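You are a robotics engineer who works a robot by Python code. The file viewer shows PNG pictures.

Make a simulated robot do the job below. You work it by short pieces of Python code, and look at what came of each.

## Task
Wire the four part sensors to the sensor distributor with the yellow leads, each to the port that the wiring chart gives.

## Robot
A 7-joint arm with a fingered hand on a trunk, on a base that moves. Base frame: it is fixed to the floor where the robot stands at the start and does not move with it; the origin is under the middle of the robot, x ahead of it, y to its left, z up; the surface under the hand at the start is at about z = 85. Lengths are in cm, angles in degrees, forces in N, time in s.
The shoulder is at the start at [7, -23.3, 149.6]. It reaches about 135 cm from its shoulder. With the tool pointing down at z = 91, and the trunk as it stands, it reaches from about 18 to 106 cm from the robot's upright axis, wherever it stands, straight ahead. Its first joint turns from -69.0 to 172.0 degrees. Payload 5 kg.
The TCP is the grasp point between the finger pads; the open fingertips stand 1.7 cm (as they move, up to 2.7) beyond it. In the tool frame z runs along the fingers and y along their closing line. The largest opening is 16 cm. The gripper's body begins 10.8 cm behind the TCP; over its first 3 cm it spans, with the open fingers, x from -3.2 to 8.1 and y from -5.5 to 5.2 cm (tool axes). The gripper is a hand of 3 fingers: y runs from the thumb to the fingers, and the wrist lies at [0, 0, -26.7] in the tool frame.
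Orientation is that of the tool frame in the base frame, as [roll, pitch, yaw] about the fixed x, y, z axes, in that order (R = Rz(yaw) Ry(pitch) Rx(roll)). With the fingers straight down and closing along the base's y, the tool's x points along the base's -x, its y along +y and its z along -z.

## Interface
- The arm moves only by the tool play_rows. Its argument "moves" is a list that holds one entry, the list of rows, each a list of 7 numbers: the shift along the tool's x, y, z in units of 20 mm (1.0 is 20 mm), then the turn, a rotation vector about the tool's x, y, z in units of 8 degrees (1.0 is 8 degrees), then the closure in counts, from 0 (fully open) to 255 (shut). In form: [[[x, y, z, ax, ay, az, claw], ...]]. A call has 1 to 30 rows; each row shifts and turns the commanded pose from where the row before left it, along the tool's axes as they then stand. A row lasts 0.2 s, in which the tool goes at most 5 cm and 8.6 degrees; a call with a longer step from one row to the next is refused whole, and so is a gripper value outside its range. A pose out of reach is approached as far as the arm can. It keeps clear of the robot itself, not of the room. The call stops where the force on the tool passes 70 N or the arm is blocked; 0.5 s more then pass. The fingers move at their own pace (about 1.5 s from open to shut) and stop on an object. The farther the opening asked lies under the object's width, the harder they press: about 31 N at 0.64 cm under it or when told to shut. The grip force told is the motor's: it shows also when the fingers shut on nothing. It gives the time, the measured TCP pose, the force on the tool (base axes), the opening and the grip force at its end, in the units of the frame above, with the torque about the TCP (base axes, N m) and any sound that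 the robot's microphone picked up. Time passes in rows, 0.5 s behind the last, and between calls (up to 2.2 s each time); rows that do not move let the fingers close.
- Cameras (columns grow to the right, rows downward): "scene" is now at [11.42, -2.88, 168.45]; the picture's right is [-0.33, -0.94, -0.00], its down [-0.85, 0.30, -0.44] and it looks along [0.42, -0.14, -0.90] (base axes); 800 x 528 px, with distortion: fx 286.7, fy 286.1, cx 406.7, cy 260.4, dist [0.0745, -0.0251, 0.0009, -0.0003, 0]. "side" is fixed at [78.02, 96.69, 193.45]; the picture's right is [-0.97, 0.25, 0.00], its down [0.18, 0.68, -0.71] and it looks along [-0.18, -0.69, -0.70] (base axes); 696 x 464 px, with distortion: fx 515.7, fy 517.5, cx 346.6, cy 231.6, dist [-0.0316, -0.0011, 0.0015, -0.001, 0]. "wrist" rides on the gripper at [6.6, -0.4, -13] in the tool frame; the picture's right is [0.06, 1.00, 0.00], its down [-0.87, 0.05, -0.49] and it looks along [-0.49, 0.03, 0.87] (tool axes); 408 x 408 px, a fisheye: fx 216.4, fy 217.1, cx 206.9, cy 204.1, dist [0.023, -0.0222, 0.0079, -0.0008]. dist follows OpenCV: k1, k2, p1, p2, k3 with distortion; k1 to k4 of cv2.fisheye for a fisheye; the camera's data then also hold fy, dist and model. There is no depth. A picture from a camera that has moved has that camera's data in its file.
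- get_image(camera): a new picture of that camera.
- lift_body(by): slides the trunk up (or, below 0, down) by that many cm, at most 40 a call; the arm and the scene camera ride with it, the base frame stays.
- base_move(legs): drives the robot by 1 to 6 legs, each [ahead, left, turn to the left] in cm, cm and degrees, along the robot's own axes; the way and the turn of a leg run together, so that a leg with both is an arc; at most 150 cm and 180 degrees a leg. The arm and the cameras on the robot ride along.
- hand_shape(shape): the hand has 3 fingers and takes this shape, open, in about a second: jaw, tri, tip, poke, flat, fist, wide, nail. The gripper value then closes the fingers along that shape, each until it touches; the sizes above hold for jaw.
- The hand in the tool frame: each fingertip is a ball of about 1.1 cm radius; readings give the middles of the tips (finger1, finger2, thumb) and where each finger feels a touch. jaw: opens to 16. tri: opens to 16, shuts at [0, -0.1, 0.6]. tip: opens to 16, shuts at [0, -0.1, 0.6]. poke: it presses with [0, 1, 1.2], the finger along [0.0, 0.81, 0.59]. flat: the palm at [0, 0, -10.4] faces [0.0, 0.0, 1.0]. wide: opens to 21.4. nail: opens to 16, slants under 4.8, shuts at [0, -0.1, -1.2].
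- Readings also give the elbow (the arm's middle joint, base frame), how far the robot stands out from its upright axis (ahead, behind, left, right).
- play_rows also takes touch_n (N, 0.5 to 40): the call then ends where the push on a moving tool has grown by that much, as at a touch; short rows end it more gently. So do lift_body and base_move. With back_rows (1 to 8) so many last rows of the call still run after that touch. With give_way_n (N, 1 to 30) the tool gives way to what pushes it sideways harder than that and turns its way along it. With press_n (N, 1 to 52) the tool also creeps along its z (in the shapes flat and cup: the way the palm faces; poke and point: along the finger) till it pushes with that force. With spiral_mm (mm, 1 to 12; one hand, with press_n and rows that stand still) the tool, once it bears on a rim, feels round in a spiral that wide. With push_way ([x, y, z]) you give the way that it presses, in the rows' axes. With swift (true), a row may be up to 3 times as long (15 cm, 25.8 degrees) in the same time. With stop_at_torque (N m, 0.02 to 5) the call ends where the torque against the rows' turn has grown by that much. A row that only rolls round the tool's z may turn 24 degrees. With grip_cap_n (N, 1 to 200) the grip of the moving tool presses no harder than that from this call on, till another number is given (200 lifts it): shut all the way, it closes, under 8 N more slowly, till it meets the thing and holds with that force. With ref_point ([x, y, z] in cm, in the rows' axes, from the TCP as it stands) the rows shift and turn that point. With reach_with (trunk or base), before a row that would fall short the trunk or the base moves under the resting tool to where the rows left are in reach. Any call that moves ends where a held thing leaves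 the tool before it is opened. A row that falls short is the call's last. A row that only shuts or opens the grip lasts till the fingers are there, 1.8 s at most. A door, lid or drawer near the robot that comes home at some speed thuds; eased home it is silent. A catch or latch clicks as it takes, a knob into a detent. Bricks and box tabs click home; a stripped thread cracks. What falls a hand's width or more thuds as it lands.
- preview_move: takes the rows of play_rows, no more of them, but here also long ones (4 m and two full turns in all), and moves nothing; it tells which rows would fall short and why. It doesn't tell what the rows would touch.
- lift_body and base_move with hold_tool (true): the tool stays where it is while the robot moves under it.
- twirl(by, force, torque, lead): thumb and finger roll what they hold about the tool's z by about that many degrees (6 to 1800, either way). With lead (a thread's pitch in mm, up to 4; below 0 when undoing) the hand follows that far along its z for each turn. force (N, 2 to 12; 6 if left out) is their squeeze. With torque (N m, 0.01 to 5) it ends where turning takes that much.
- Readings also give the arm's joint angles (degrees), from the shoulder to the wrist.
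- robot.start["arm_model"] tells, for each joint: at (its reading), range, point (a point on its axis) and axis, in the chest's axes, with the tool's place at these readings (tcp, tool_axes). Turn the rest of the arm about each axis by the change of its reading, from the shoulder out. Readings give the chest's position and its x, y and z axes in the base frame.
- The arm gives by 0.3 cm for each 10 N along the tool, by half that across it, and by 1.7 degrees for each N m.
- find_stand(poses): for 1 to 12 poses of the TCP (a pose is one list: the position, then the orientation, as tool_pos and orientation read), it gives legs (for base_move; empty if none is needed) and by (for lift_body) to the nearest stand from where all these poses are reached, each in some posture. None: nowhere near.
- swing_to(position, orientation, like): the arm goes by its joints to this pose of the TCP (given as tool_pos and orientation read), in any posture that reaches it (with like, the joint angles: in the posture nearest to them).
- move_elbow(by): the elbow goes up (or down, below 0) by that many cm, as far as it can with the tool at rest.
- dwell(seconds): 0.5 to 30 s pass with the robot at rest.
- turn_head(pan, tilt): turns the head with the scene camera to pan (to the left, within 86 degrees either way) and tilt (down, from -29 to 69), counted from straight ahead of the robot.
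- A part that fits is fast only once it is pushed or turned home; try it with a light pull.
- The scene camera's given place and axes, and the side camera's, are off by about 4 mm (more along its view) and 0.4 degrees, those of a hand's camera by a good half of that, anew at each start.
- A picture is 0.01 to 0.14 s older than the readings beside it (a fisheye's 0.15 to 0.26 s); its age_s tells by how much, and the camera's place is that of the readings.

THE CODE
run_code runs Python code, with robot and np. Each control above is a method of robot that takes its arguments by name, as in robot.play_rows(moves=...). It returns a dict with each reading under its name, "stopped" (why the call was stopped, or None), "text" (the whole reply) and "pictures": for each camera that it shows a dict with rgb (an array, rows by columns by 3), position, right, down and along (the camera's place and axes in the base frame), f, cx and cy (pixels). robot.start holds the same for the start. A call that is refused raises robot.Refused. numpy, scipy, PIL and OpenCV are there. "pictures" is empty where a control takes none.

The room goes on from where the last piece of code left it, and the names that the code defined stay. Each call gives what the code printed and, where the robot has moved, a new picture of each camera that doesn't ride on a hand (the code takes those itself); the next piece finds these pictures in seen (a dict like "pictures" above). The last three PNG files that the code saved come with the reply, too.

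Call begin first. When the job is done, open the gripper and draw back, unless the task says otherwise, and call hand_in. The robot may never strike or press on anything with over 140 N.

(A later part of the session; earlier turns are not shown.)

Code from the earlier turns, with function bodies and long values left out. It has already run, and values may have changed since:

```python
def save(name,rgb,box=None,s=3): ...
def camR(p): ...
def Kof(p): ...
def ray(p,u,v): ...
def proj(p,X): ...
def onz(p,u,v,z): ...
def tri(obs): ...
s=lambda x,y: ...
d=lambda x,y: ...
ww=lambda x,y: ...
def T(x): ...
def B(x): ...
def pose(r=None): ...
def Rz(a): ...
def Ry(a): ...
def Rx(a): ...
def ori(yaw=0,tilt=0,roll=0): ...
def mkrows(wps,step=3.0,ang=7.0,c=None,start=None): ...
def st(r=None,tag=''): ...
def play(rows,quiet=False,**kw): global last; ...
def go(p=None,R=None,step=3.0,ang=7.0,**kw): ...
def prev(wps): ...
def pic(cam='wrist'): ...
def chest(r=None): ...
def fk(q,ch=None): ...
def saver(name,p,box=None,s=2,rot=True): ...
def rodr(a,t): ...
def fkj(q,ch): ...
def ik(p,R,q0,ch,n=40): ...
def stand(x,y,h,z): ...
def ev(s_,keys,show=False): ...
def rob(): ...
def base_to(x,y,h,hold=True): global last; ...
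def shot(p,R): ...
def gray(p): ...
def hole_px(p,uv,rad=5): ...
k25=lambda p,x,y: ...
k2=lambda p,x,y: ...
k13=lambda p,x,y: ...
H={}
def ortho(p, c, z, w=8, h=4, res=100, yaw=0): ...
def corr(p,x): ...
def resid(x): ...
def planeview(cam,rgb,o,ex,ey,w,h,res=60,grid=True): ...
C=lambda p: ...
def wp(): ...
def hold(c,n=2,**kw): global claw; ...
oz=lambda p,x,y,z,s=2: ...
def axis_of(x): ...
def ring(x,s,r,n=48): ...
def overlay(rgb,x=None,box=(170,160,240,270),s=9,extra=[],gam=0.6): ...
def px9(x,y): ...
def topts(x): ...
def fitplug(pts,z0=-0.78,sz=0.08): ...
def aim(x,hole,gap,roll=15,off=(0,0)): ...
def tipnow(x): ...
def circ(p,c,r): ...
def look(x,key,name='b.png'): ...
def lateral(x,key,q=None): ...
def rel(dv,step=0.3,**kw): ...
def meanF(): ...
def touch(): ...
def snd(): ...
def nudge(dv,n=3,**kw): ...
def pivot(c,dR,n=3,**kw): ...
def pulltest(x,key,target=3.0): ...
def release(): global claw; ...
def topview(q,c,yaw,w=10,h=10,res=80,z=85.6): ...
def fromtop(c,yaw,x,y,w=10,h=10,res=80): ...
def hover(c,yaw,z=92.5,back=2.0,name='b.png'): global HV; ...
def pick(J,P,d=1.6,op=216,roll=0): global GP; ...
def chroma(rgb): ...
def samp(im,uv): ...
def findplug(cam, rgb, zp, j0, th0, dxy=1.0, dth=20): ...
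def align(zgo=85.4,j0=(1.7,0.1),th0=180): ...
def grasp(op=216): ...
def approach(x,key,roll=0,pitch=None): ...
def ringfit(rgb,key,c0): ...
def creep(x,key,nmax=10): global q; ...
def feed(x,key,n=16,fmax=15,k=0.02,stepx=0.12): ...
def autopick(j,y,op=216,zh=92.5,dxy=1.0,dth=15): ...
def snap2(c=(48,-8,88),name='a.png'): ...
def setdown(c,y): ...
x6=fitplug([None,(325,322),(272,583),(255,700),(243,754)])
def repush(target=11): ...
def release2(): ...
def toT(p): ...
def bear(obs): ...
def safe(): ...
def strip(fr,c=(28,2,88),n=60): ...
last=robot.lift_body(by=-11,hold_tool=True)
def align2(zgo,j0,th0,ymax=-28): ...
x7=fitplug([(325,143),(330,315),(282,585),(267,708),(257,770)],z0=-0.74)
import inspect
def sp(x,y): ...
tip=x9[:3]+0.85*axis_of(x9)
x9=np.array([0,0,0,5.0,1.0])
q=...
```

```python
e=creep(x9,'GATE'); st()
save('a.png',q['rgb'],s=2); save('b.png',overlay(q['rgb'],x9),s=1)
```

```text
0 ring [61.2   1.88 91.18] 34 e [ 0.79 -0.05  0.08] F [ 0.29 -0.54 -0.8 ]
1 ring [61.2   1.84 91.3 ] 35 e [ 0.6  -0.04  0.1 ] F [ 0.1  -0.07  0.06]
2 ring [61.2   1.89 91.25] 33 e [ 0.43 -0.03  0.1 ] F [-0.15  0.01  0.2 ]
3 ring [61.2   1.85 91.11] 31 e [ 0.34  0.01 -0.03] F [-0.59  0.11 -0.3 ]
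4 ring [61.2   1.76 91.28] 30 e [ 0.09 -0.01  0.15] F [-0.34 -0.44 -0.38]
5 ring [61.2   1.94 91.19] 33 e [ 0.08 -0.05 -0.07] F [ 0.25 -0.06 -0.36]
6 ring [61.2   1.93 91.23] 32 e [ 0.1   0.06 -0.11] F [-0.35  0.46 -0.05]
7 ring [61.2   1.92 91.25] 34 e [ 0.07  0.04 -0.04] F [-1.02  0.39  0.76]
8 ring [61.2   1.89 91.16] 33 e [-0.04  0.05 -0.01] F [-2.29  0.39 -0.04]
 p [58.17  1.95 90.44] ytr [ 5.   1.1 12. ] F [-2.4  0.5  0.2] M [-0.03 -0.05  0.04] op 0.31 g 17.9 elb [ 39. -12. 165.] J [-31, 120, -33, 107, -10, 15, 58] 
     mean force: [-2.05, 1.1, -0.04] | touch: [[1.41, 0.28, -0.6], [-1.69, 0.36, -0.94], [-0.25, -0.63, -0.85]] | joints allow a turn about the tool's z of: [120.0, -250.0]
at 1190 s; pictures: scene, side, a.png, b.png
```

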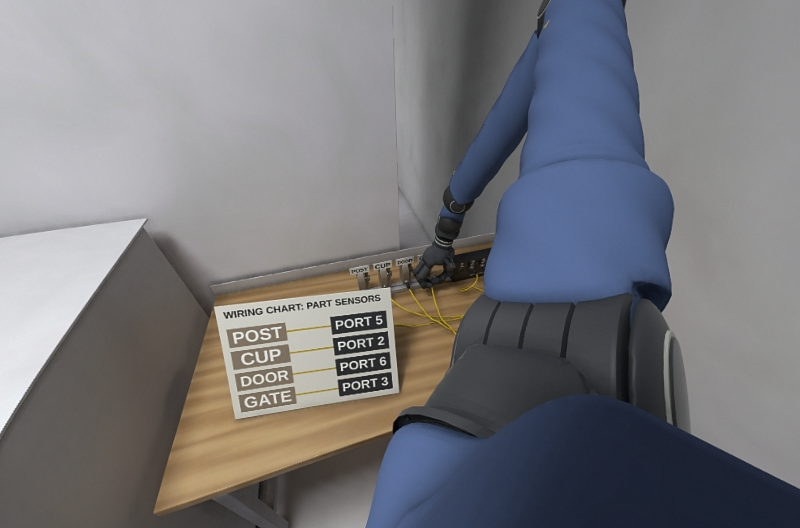

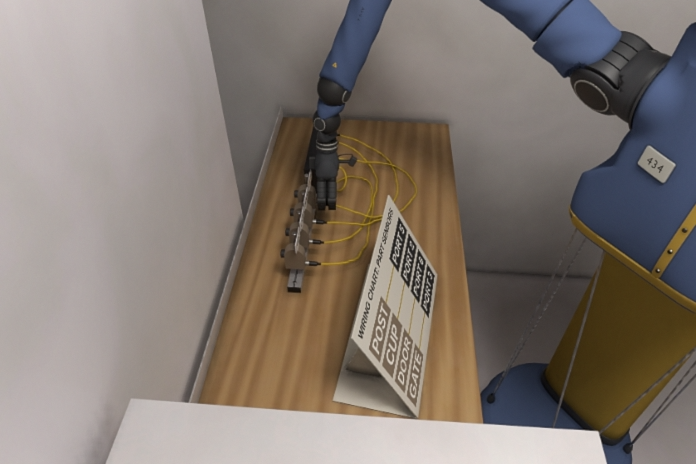

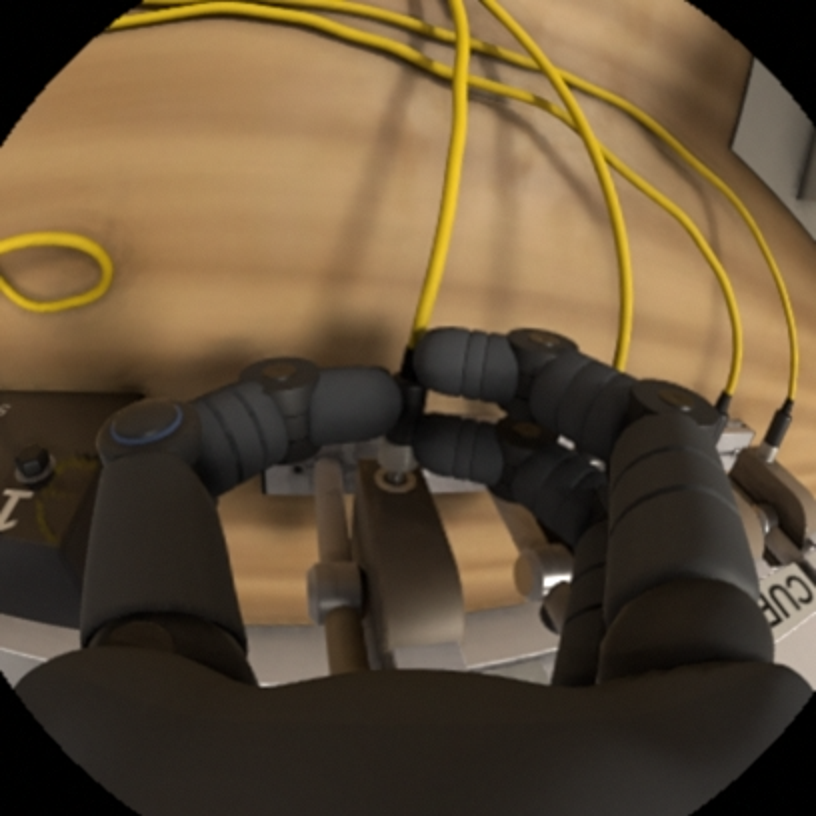

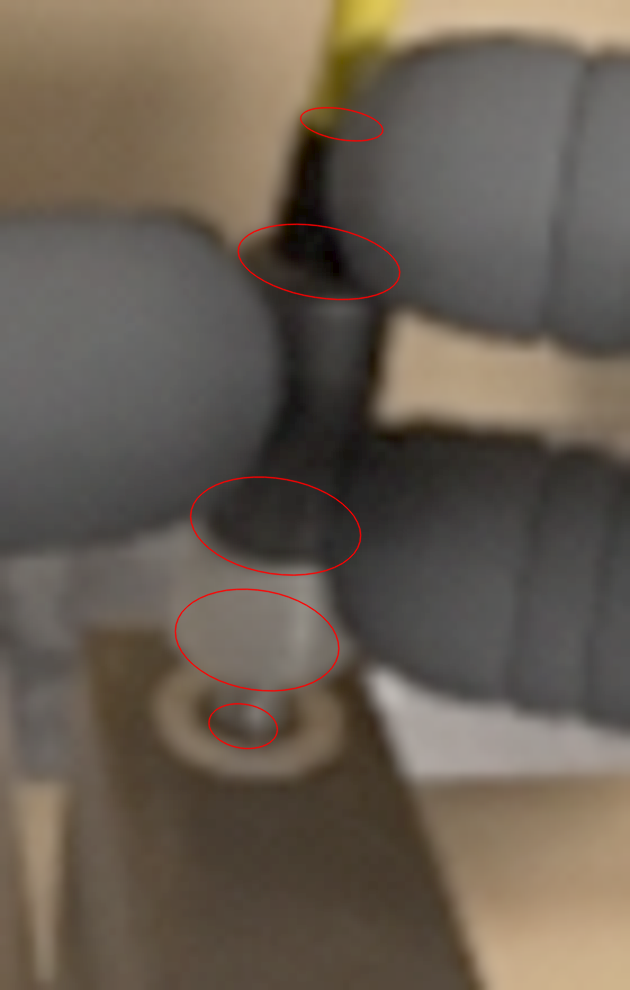

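```python
print(pivot(tipnow(x9),Ry(2.5))); st()
ok=feed(x9,'GATE'); print(ok)
robot.dwell(seconds=0.5); q=wp(); save('a.png',q['rgb'],s=2); save('b.png',overlay(q['rgb'],x9),s=1)
```

```text
[-2.68  0.44  0.66]
 p [58.2   1.92 90.56] ytr [ 5.  -1.1 12.2] F [-2.4  0.   0.6] M [ 0.   -0.06 -0.03] op 0.31 g 18.7 elb [ 40. -12. 165.] J [-32, 120, -31, 106, -11, 18, 59] 
     mean force: [-2.4, 1.27, 0.66] | touch: [[1.38, 0.27, -0.5], [-1.52, 0.33, -0.91], [-0.13, -0.68, -0.83]] | joints allow a turn about the tool's z of: [120.0, -250.0]
0 F [-3.9  0.8  0.8] d [0.28 0.02 0.15] My -0.05 op 0.27 tz [-0.52, -0.86, -0.81] []
1 F [-5.   0.1  0.2] d [0.33 0.04 0.16] My -0.07 op 0.27 tz [-0.51, -0.92, -0.77] []
2 F [-6.  -0.4  0.2] d [0.35 0.01 0.02] My -0.08 op 0.27 tz [-0.49, -0.93, -0.72] []
3 F [-7.7 -0.7  0.5] d [0.4  0.02 0.01] My -0.09 op 0.27 tz [-0.54, -0.87, -0.68] []
4 F [-9.7  0.3  0.5] d [ 0.36  0.03 -0.04] My -0.1 op 0.27 tz [-0.54, -0.87, -0.71] []
5 F [-10.9  -0.4   0.7] d [ 0.42  0.05 -0.  ] My -0.1 op 0.26 tz [-0.5, -0.9, -0.63] []
6 F [-9.4 -0.6  0.7] d [ 0.63  0.16 -0.08] My -0.09 op 0.23 tz [-0.52, -0.93, -0.69] []
7 F [-9.   0.1  0.8] d [0.81 0.02 0.03] My -0.07 op 0.23 tz [-0.51, -0.9, -0.72] ['heard: snap']
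8 F [-8.7  0.2  0.9] d [0.83 0.12 0.05] My -0.12 op 0.23 tz [-0.47, -0.92, -0.73] []
9 F [-10.7  -0.5   1.5] d [ 0.87 -0.04  0.03] My -0.07 op 0.23 tz [-0.6, -0.88, -0.7] []
10 F [-14.1  -0.4   1.8] d [ 0.9  -0.06  0.03] My -0.1 op 0.23 tz [-0.52, -0.93, -0.7] []
True
at 1202 s; pictures: scene, side, a.png, b.png
```

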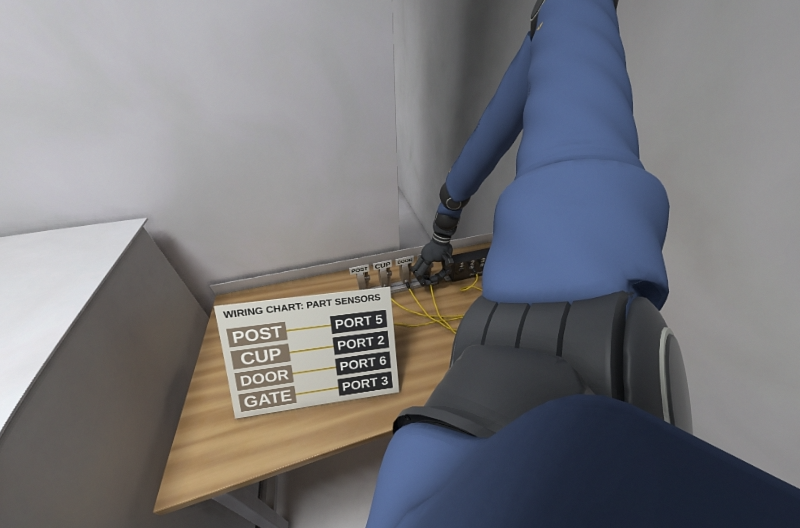

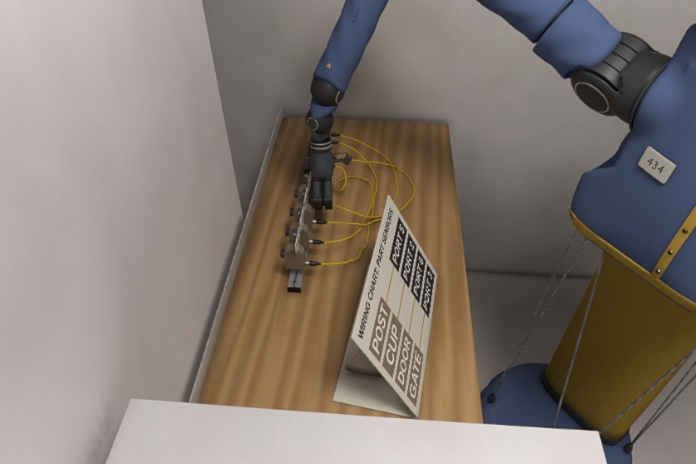

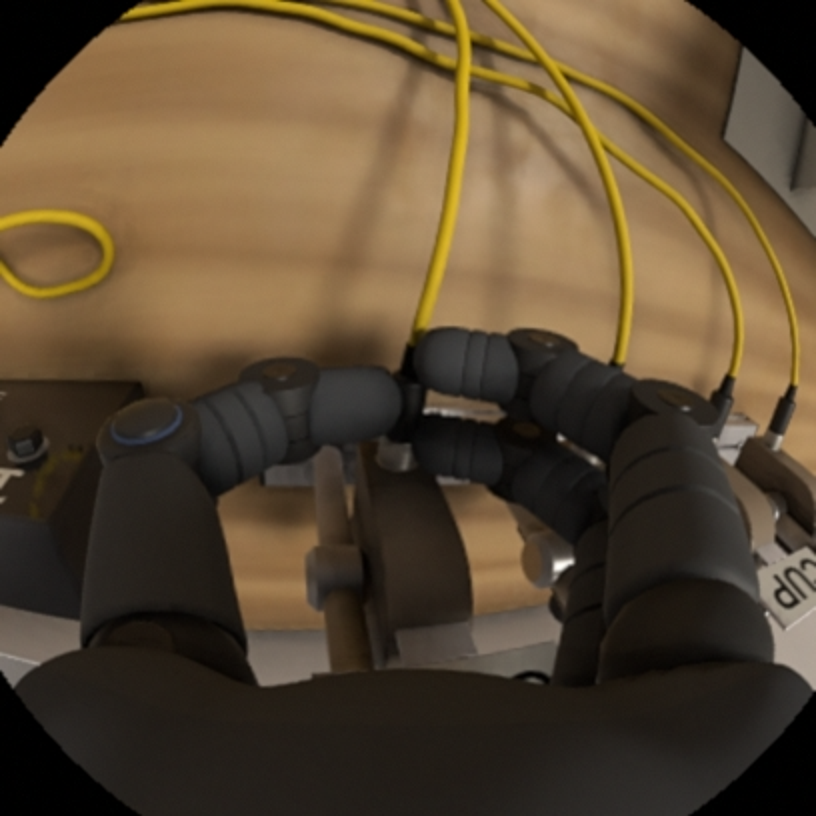

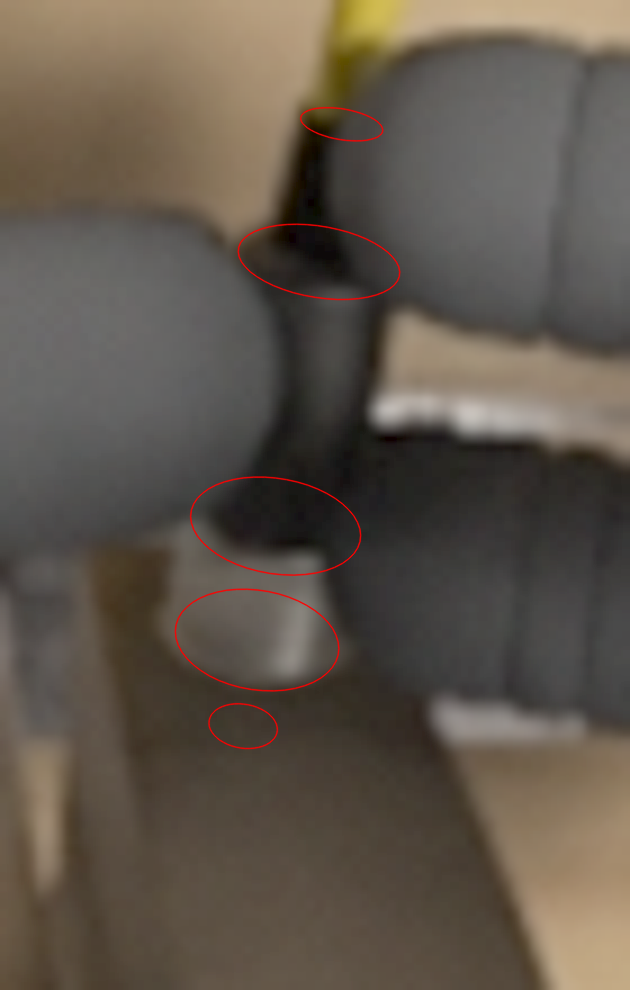

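```python
F=pulltest(x9,'GATE'); d=tipnow(x9)-H['GATE']
if F[0]>2.5 and d[0]>0.65:
    repush(); release2()
    p,R=pose(); go([p[0]-3,p[1],99],ori(0,0),step=1.2,ang=4)
robot.dwell(seconds=0.5); q=wp(); save('a.png',q['rgb'],s=2)
```

```text
0 F [-12.24  -0.92   0.49] tip-hole [ 0.9  -0.04  0.07] []
1 F [-6.48 -0.86 -1.66] tip-hole [1.  0.2 0.1] []
2 F [-3.19 -0.61 -0.47] tip-hole [1.01 0.19 0.1 ] []
3 F [ 0.86 -1.21 -0.81] tip-hole [0.99 0.2  0.11] []
4 F [ 2.6   0.5  -0.94] tip-hole [0.98 0.18 0.11] []
5 F [ 4.41  0.26 -0.68] tip-hole [0.96 0.17 0.11] []
repush [-11.02   0.42   2.06]
relaxed [-2.87 -2.29  0.45]
 p [57.79  1.2  94.53] ytr [ 5.1 -1.2 12.3] F [0.3 0.  0.6] M [0.02 0.03 0.01] op 2.34 g 0.0 elb [ 38. -12. 168.] J [-26, 123, -36, 108, -10, 20, 59] 
     joints allow a turn about the tool's z of: [120.0, -250.0]
 p [54.68  1.19 99.  ] ytr [-0.  -0.1  0.2] F [-0.3 -0.5  0. ] M [0. 0. 0.] op 2.34 g 0.1 elb [ 37.  -6. 174.] J [-26, 132, -35, 117, -18, 11, 69] 
     joints allow a turn about the tool's z of: [110.0, -250.0]
at 1218 s; pictures: scene, side, a.png
```

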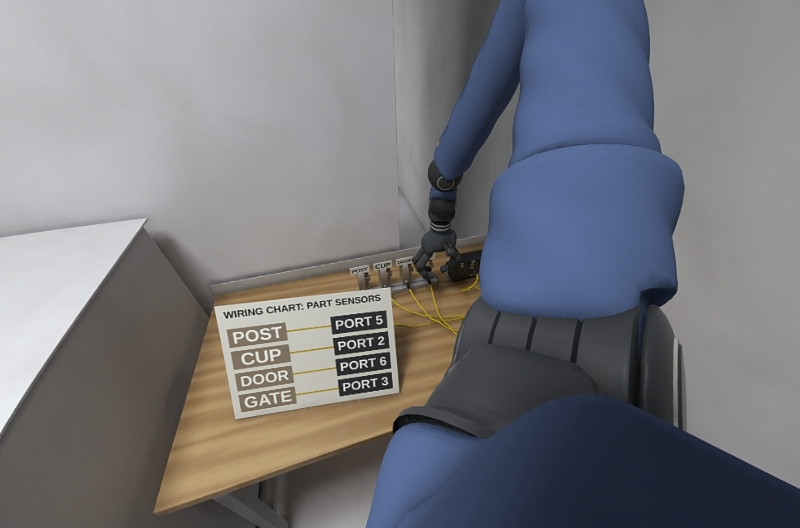

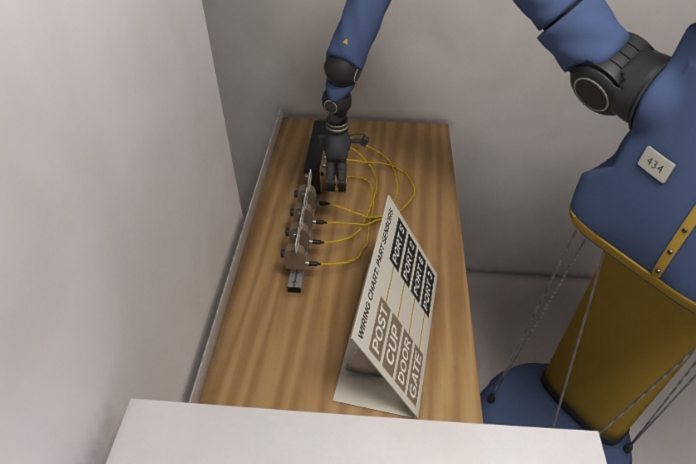

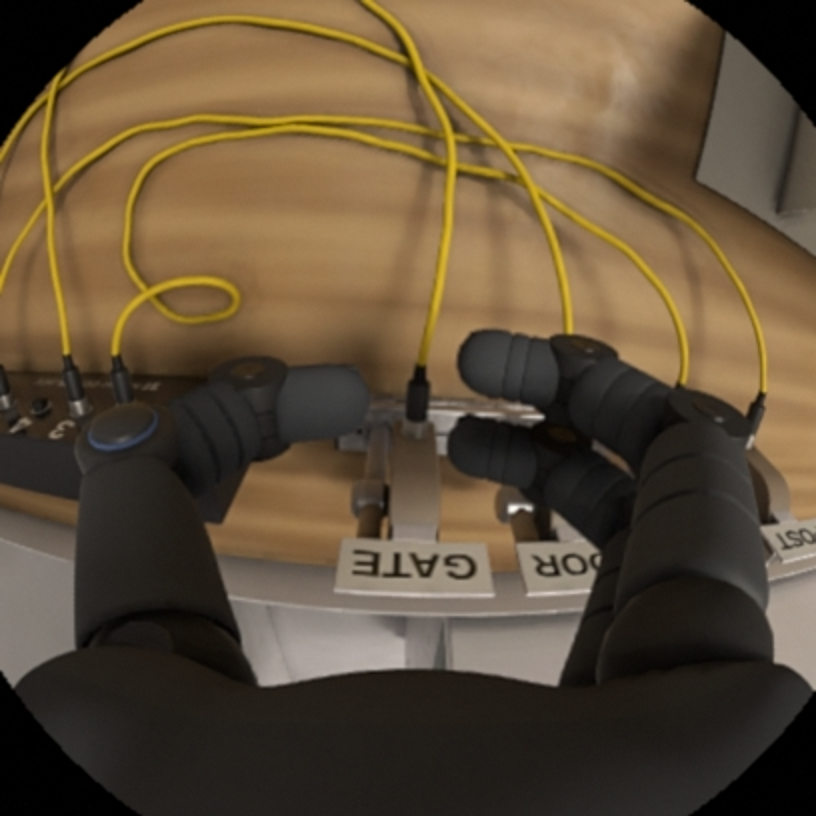

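```python
go([55,1,104],ori(0,0),step=2)
hold(60,8,quiet=True)
views={}
for nm,y in (('S',13.0),('B',-25.0)):
    if nm=='B': go([55,-5,104],ori(0,0),step=2.5,quiet=True)
    go([56,y,104 if nm=='S' else 100],ori(0,0),step=2.5,touch_n=5)
    if last['stopped']: break
    robot.dwell(seconds=0.5); views[nm]=wp()
save('a.png',np.hstack([views[k]['rgb'] for k in views]),s=2)
a=planeview(views['S'],views['S']['rgb'],[59.5,13.8,91.2],[0,1,0],[1,0,0],32,10,40)
b=planeview(views['B'],views['B']['rgb'],[59.5,-25,91.2],[0,1,0],[1,0,0],32,10,40)
save('b.png',np.vstack([a,b]),s=1)
```

```text
p [ 55.21   1.03 103.91] ytr [ 0.   0.2 -0.3] F [ 0.3 -0.6 -0.9] M [-0.01  0.03 -0.04] op 2.34 g 0.0 elb [ 34.  -6. 178.] J [-21, 134, -36, 118, -20, 14, 69] 
     joints allow a turn about the tool's z of: [110.0, -240.0]
 p [ 55.96  13.09 104.21] ytr [0.1 0.3 0.1] F [ 0.7 -0.8  0.6] M [-0.02  0.   -0.01] op 12.11 g 0.0 elb [ 37.  -3. 176.] J [-26, 134, -20, 120, -28, 13, 78] 
     joints allow a turn about the tool's z of: [100.0, -250.0]
 p [ 55.59 -25.14 100.25] ytr [-0.3  0.1 -0.2] F [-0.  -0.2  0.1] M [0. 0. 0.] op 12.11 g 0.0 elb [ 31. -16. 173.] J [-11, 126, -62, 102, -13, 23, 49] 
     joints allow a turn about the tool's z of: [140.0, -250.0]
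at 1239 s; pictures: scene, side, a.png, b.png
```

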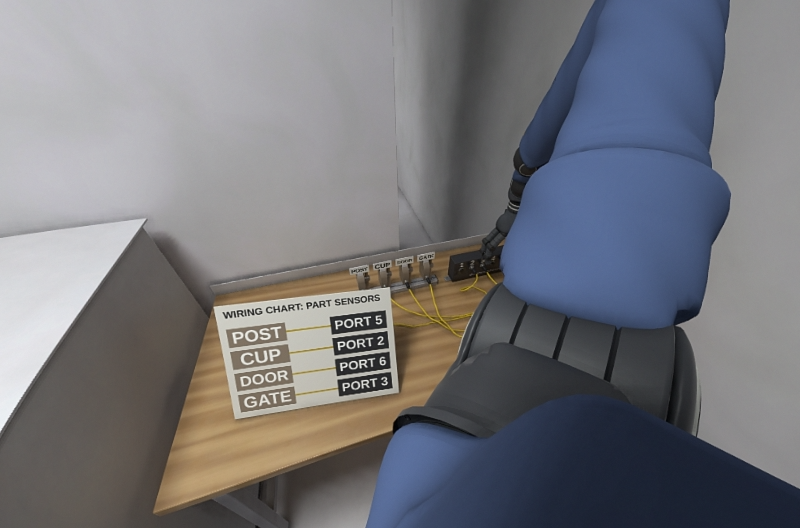

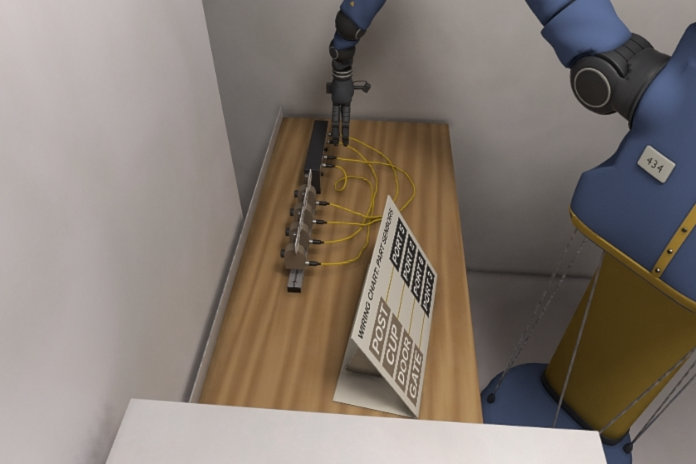

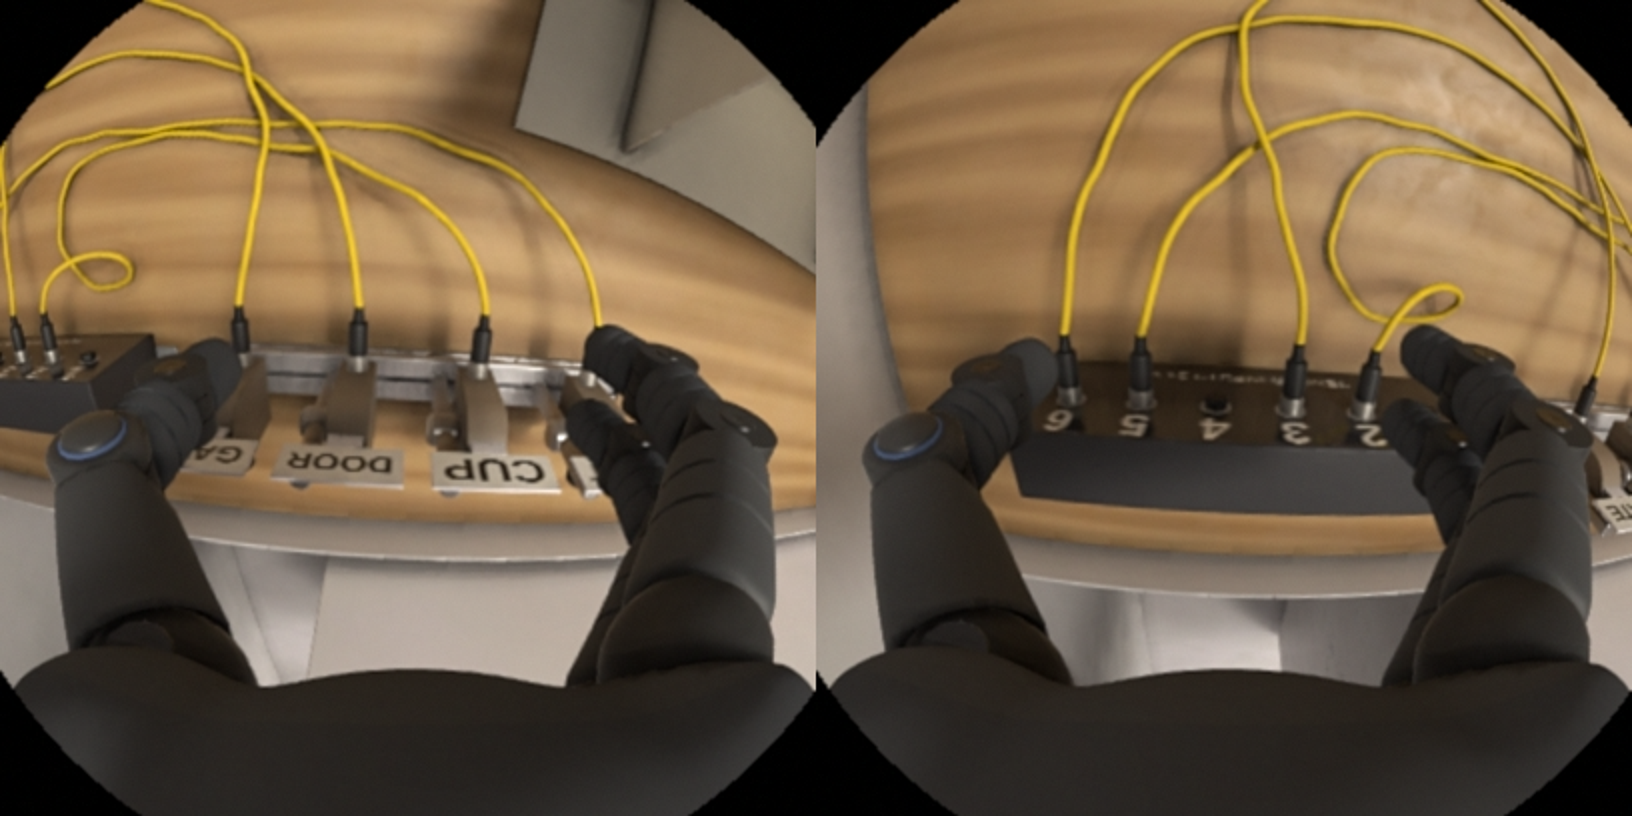

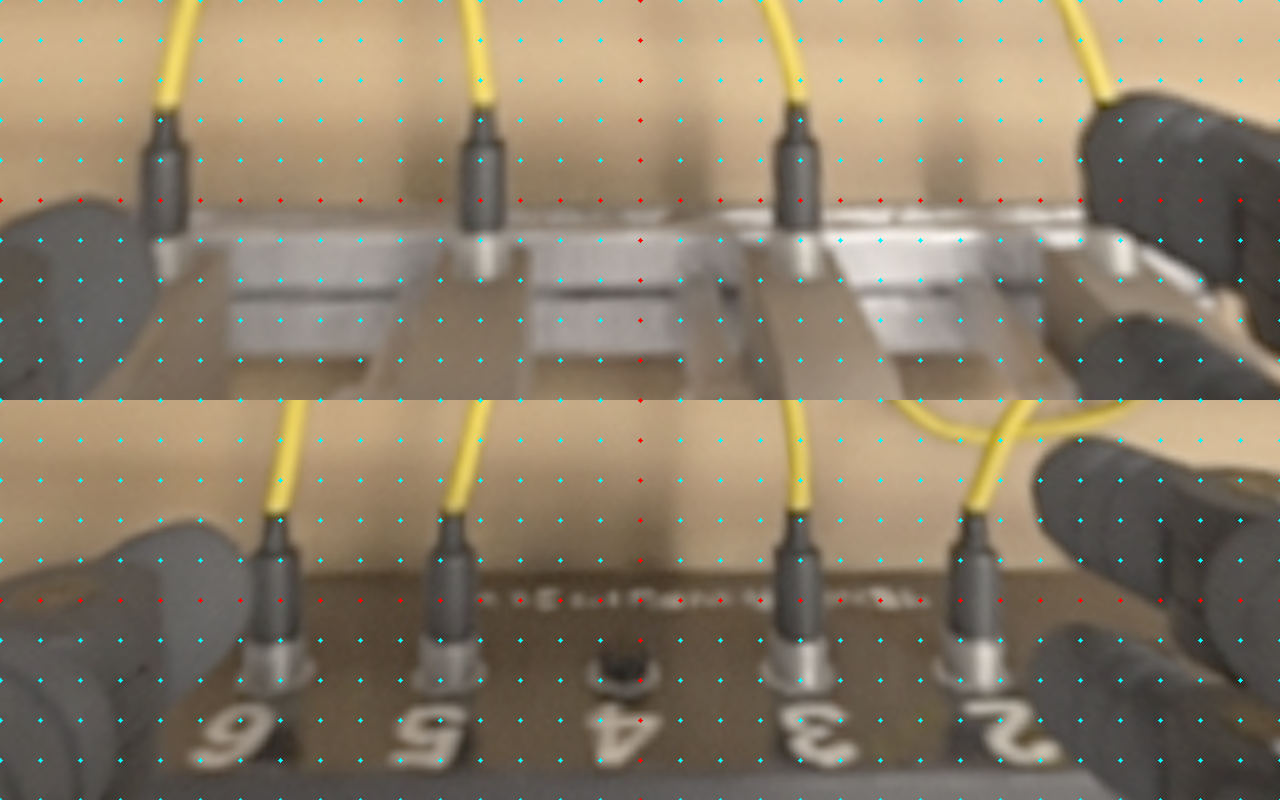

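```python
r=prev([([52,-22,110],ori(0,0)),([42,-20,116],ori(0,10))])
go([52,-22,110],ori(0,0),step=2.5)
hold(0,5,quiet=True)
if not last['stopped']: go([42,-20,116],ori(0,10),step=2.5)
last=robot.dwell(seconds=3); st()
q=wp(); s2=pic('side')
s0=robot.start['pictures']['side']['rgb']
save('a.png',np.hstack([s0[100:430,220:500],s2['rgb'][100:430,220:500]]),s=2.5)
save('b.png',q['rgb'],s=2)
```

```text
every row is in reach
fingertips at the last pose, as now bent (base frame): [[34.6, -25.2, 115.2], [37.4, -26.1, 115.7], [31.4, -39.3, 115.5]]
 p [ 52.13 -22.05 110.2 ] ytr [ 0.3 -0.3 -0.1] F [-0.6 -1.5 -0.2] M [ 0.03 -0.01 -0.01] op 12.11 g 0.1 elb [ 26. -12. 181.] J [-6, 136, -65, 111, -13, 26, 50] 
     joints allow a turn about the tool's z of: [130.0, -240.0]
 p [ 42.09 -19.8  116.19] ytr [-0.3 10.1 -0.1] F [-0.4 -0.4 -0.5] M [-0.    0.01  0.03] op 15.95 g 0.0 elb [ 14. -12. 189.] J [5, 147, -77, 128, -6, 13, 47] 
     joints allow a turn about the tool's z of: [130.0, -210.0]
 p [ 42.09 -19.78 116.19] ytr [-0.3 10.1 -0.1] F [ 0.2 -0.2  0.7] M [ 0.01 -0.02  0.03] op 15.95 g 0.0 elb [ 14. -12. 189.] J [5, 147, -77, 128, -6, 13, 47] 
     mean force: [0.02, -0.08, 0.08]
at 1249 s; pictures: scene, side, a.png, b.png
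```

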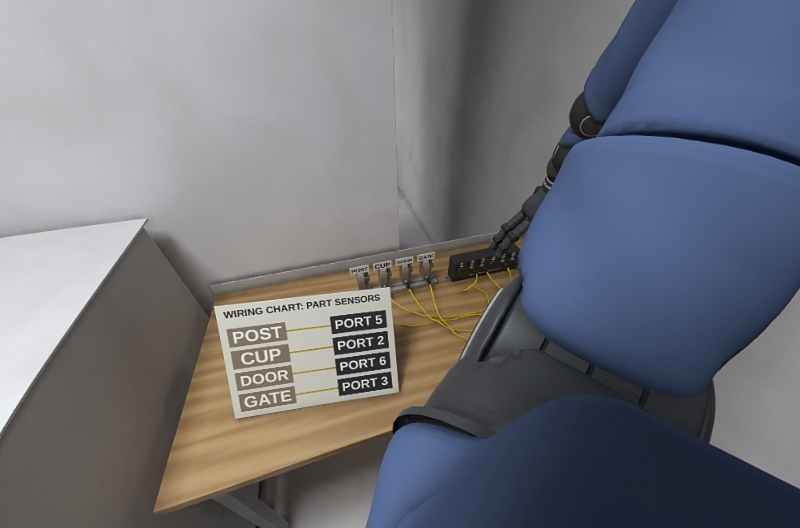

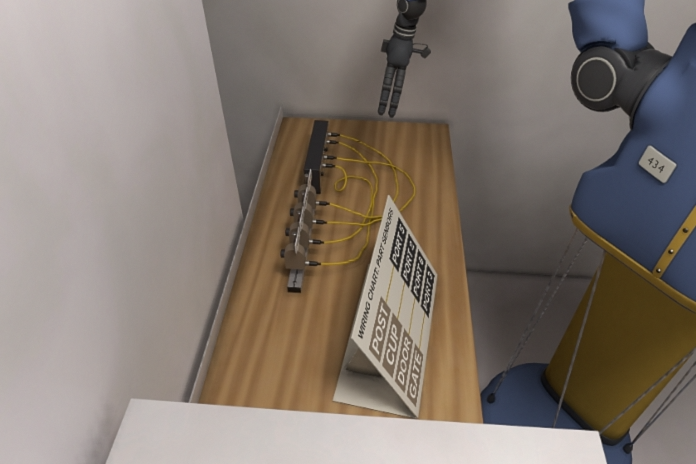

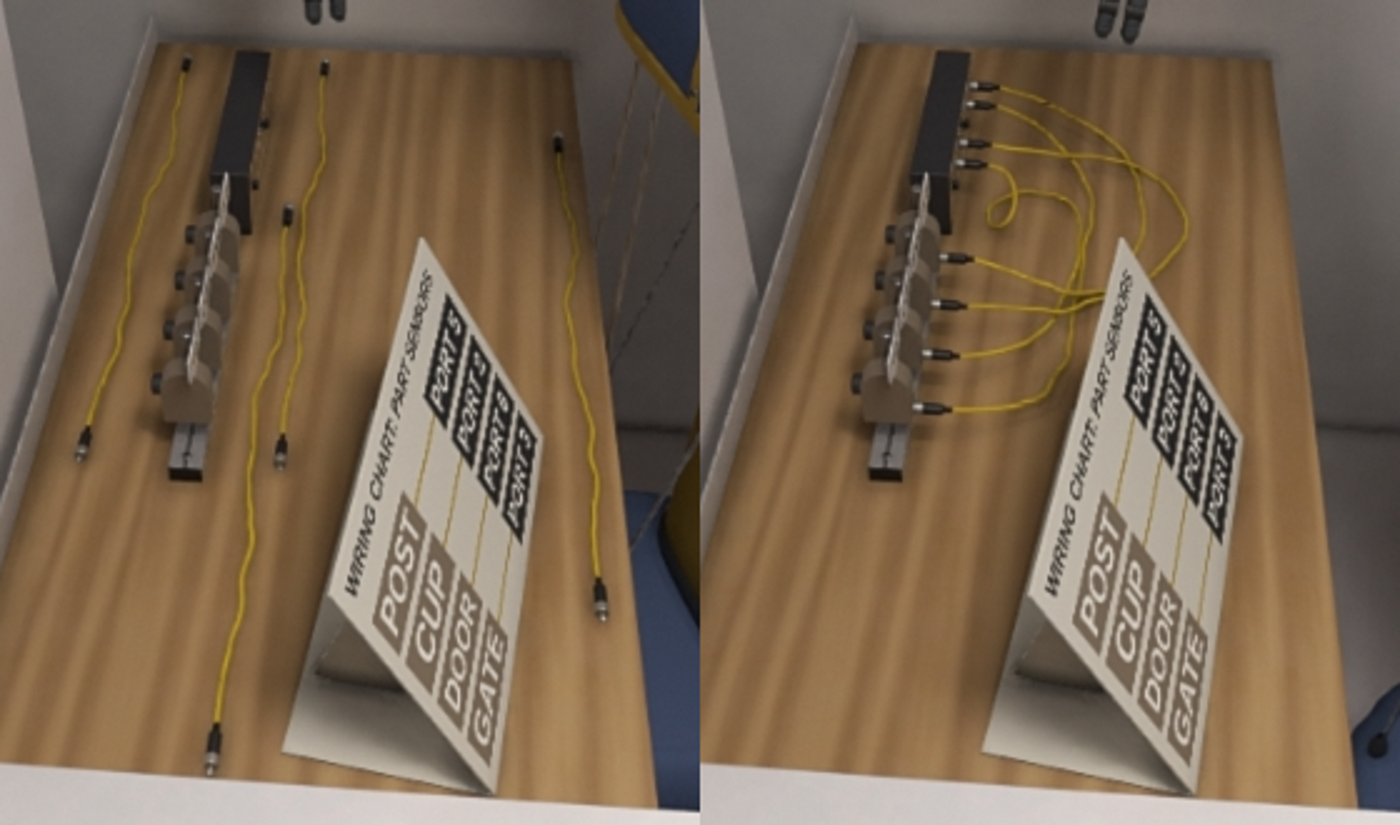

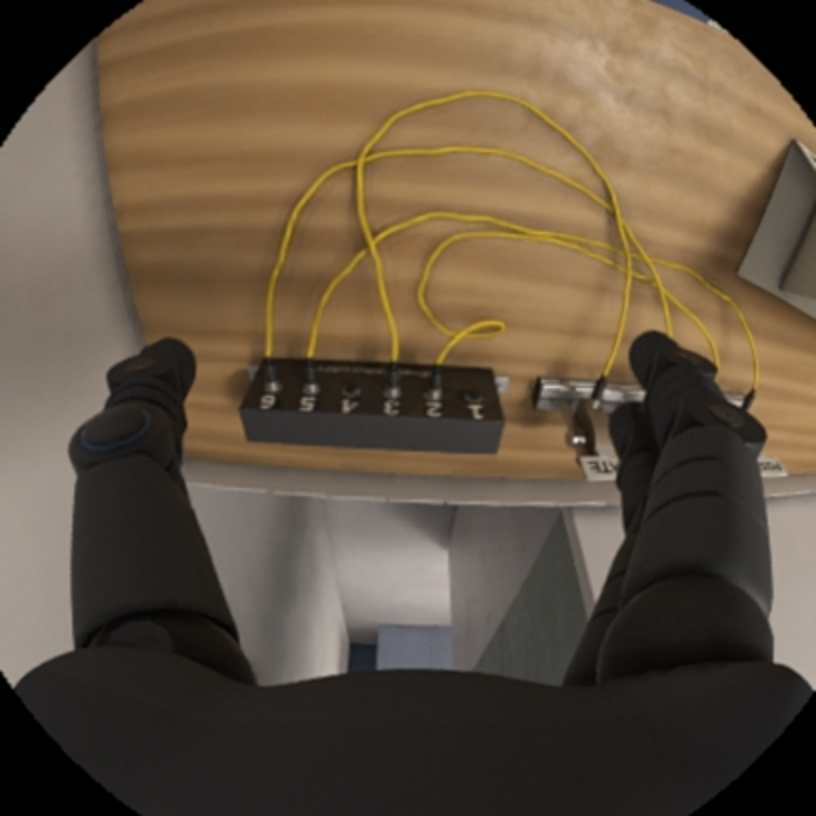

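Request:
hand_in()

```text
Handed in.
```

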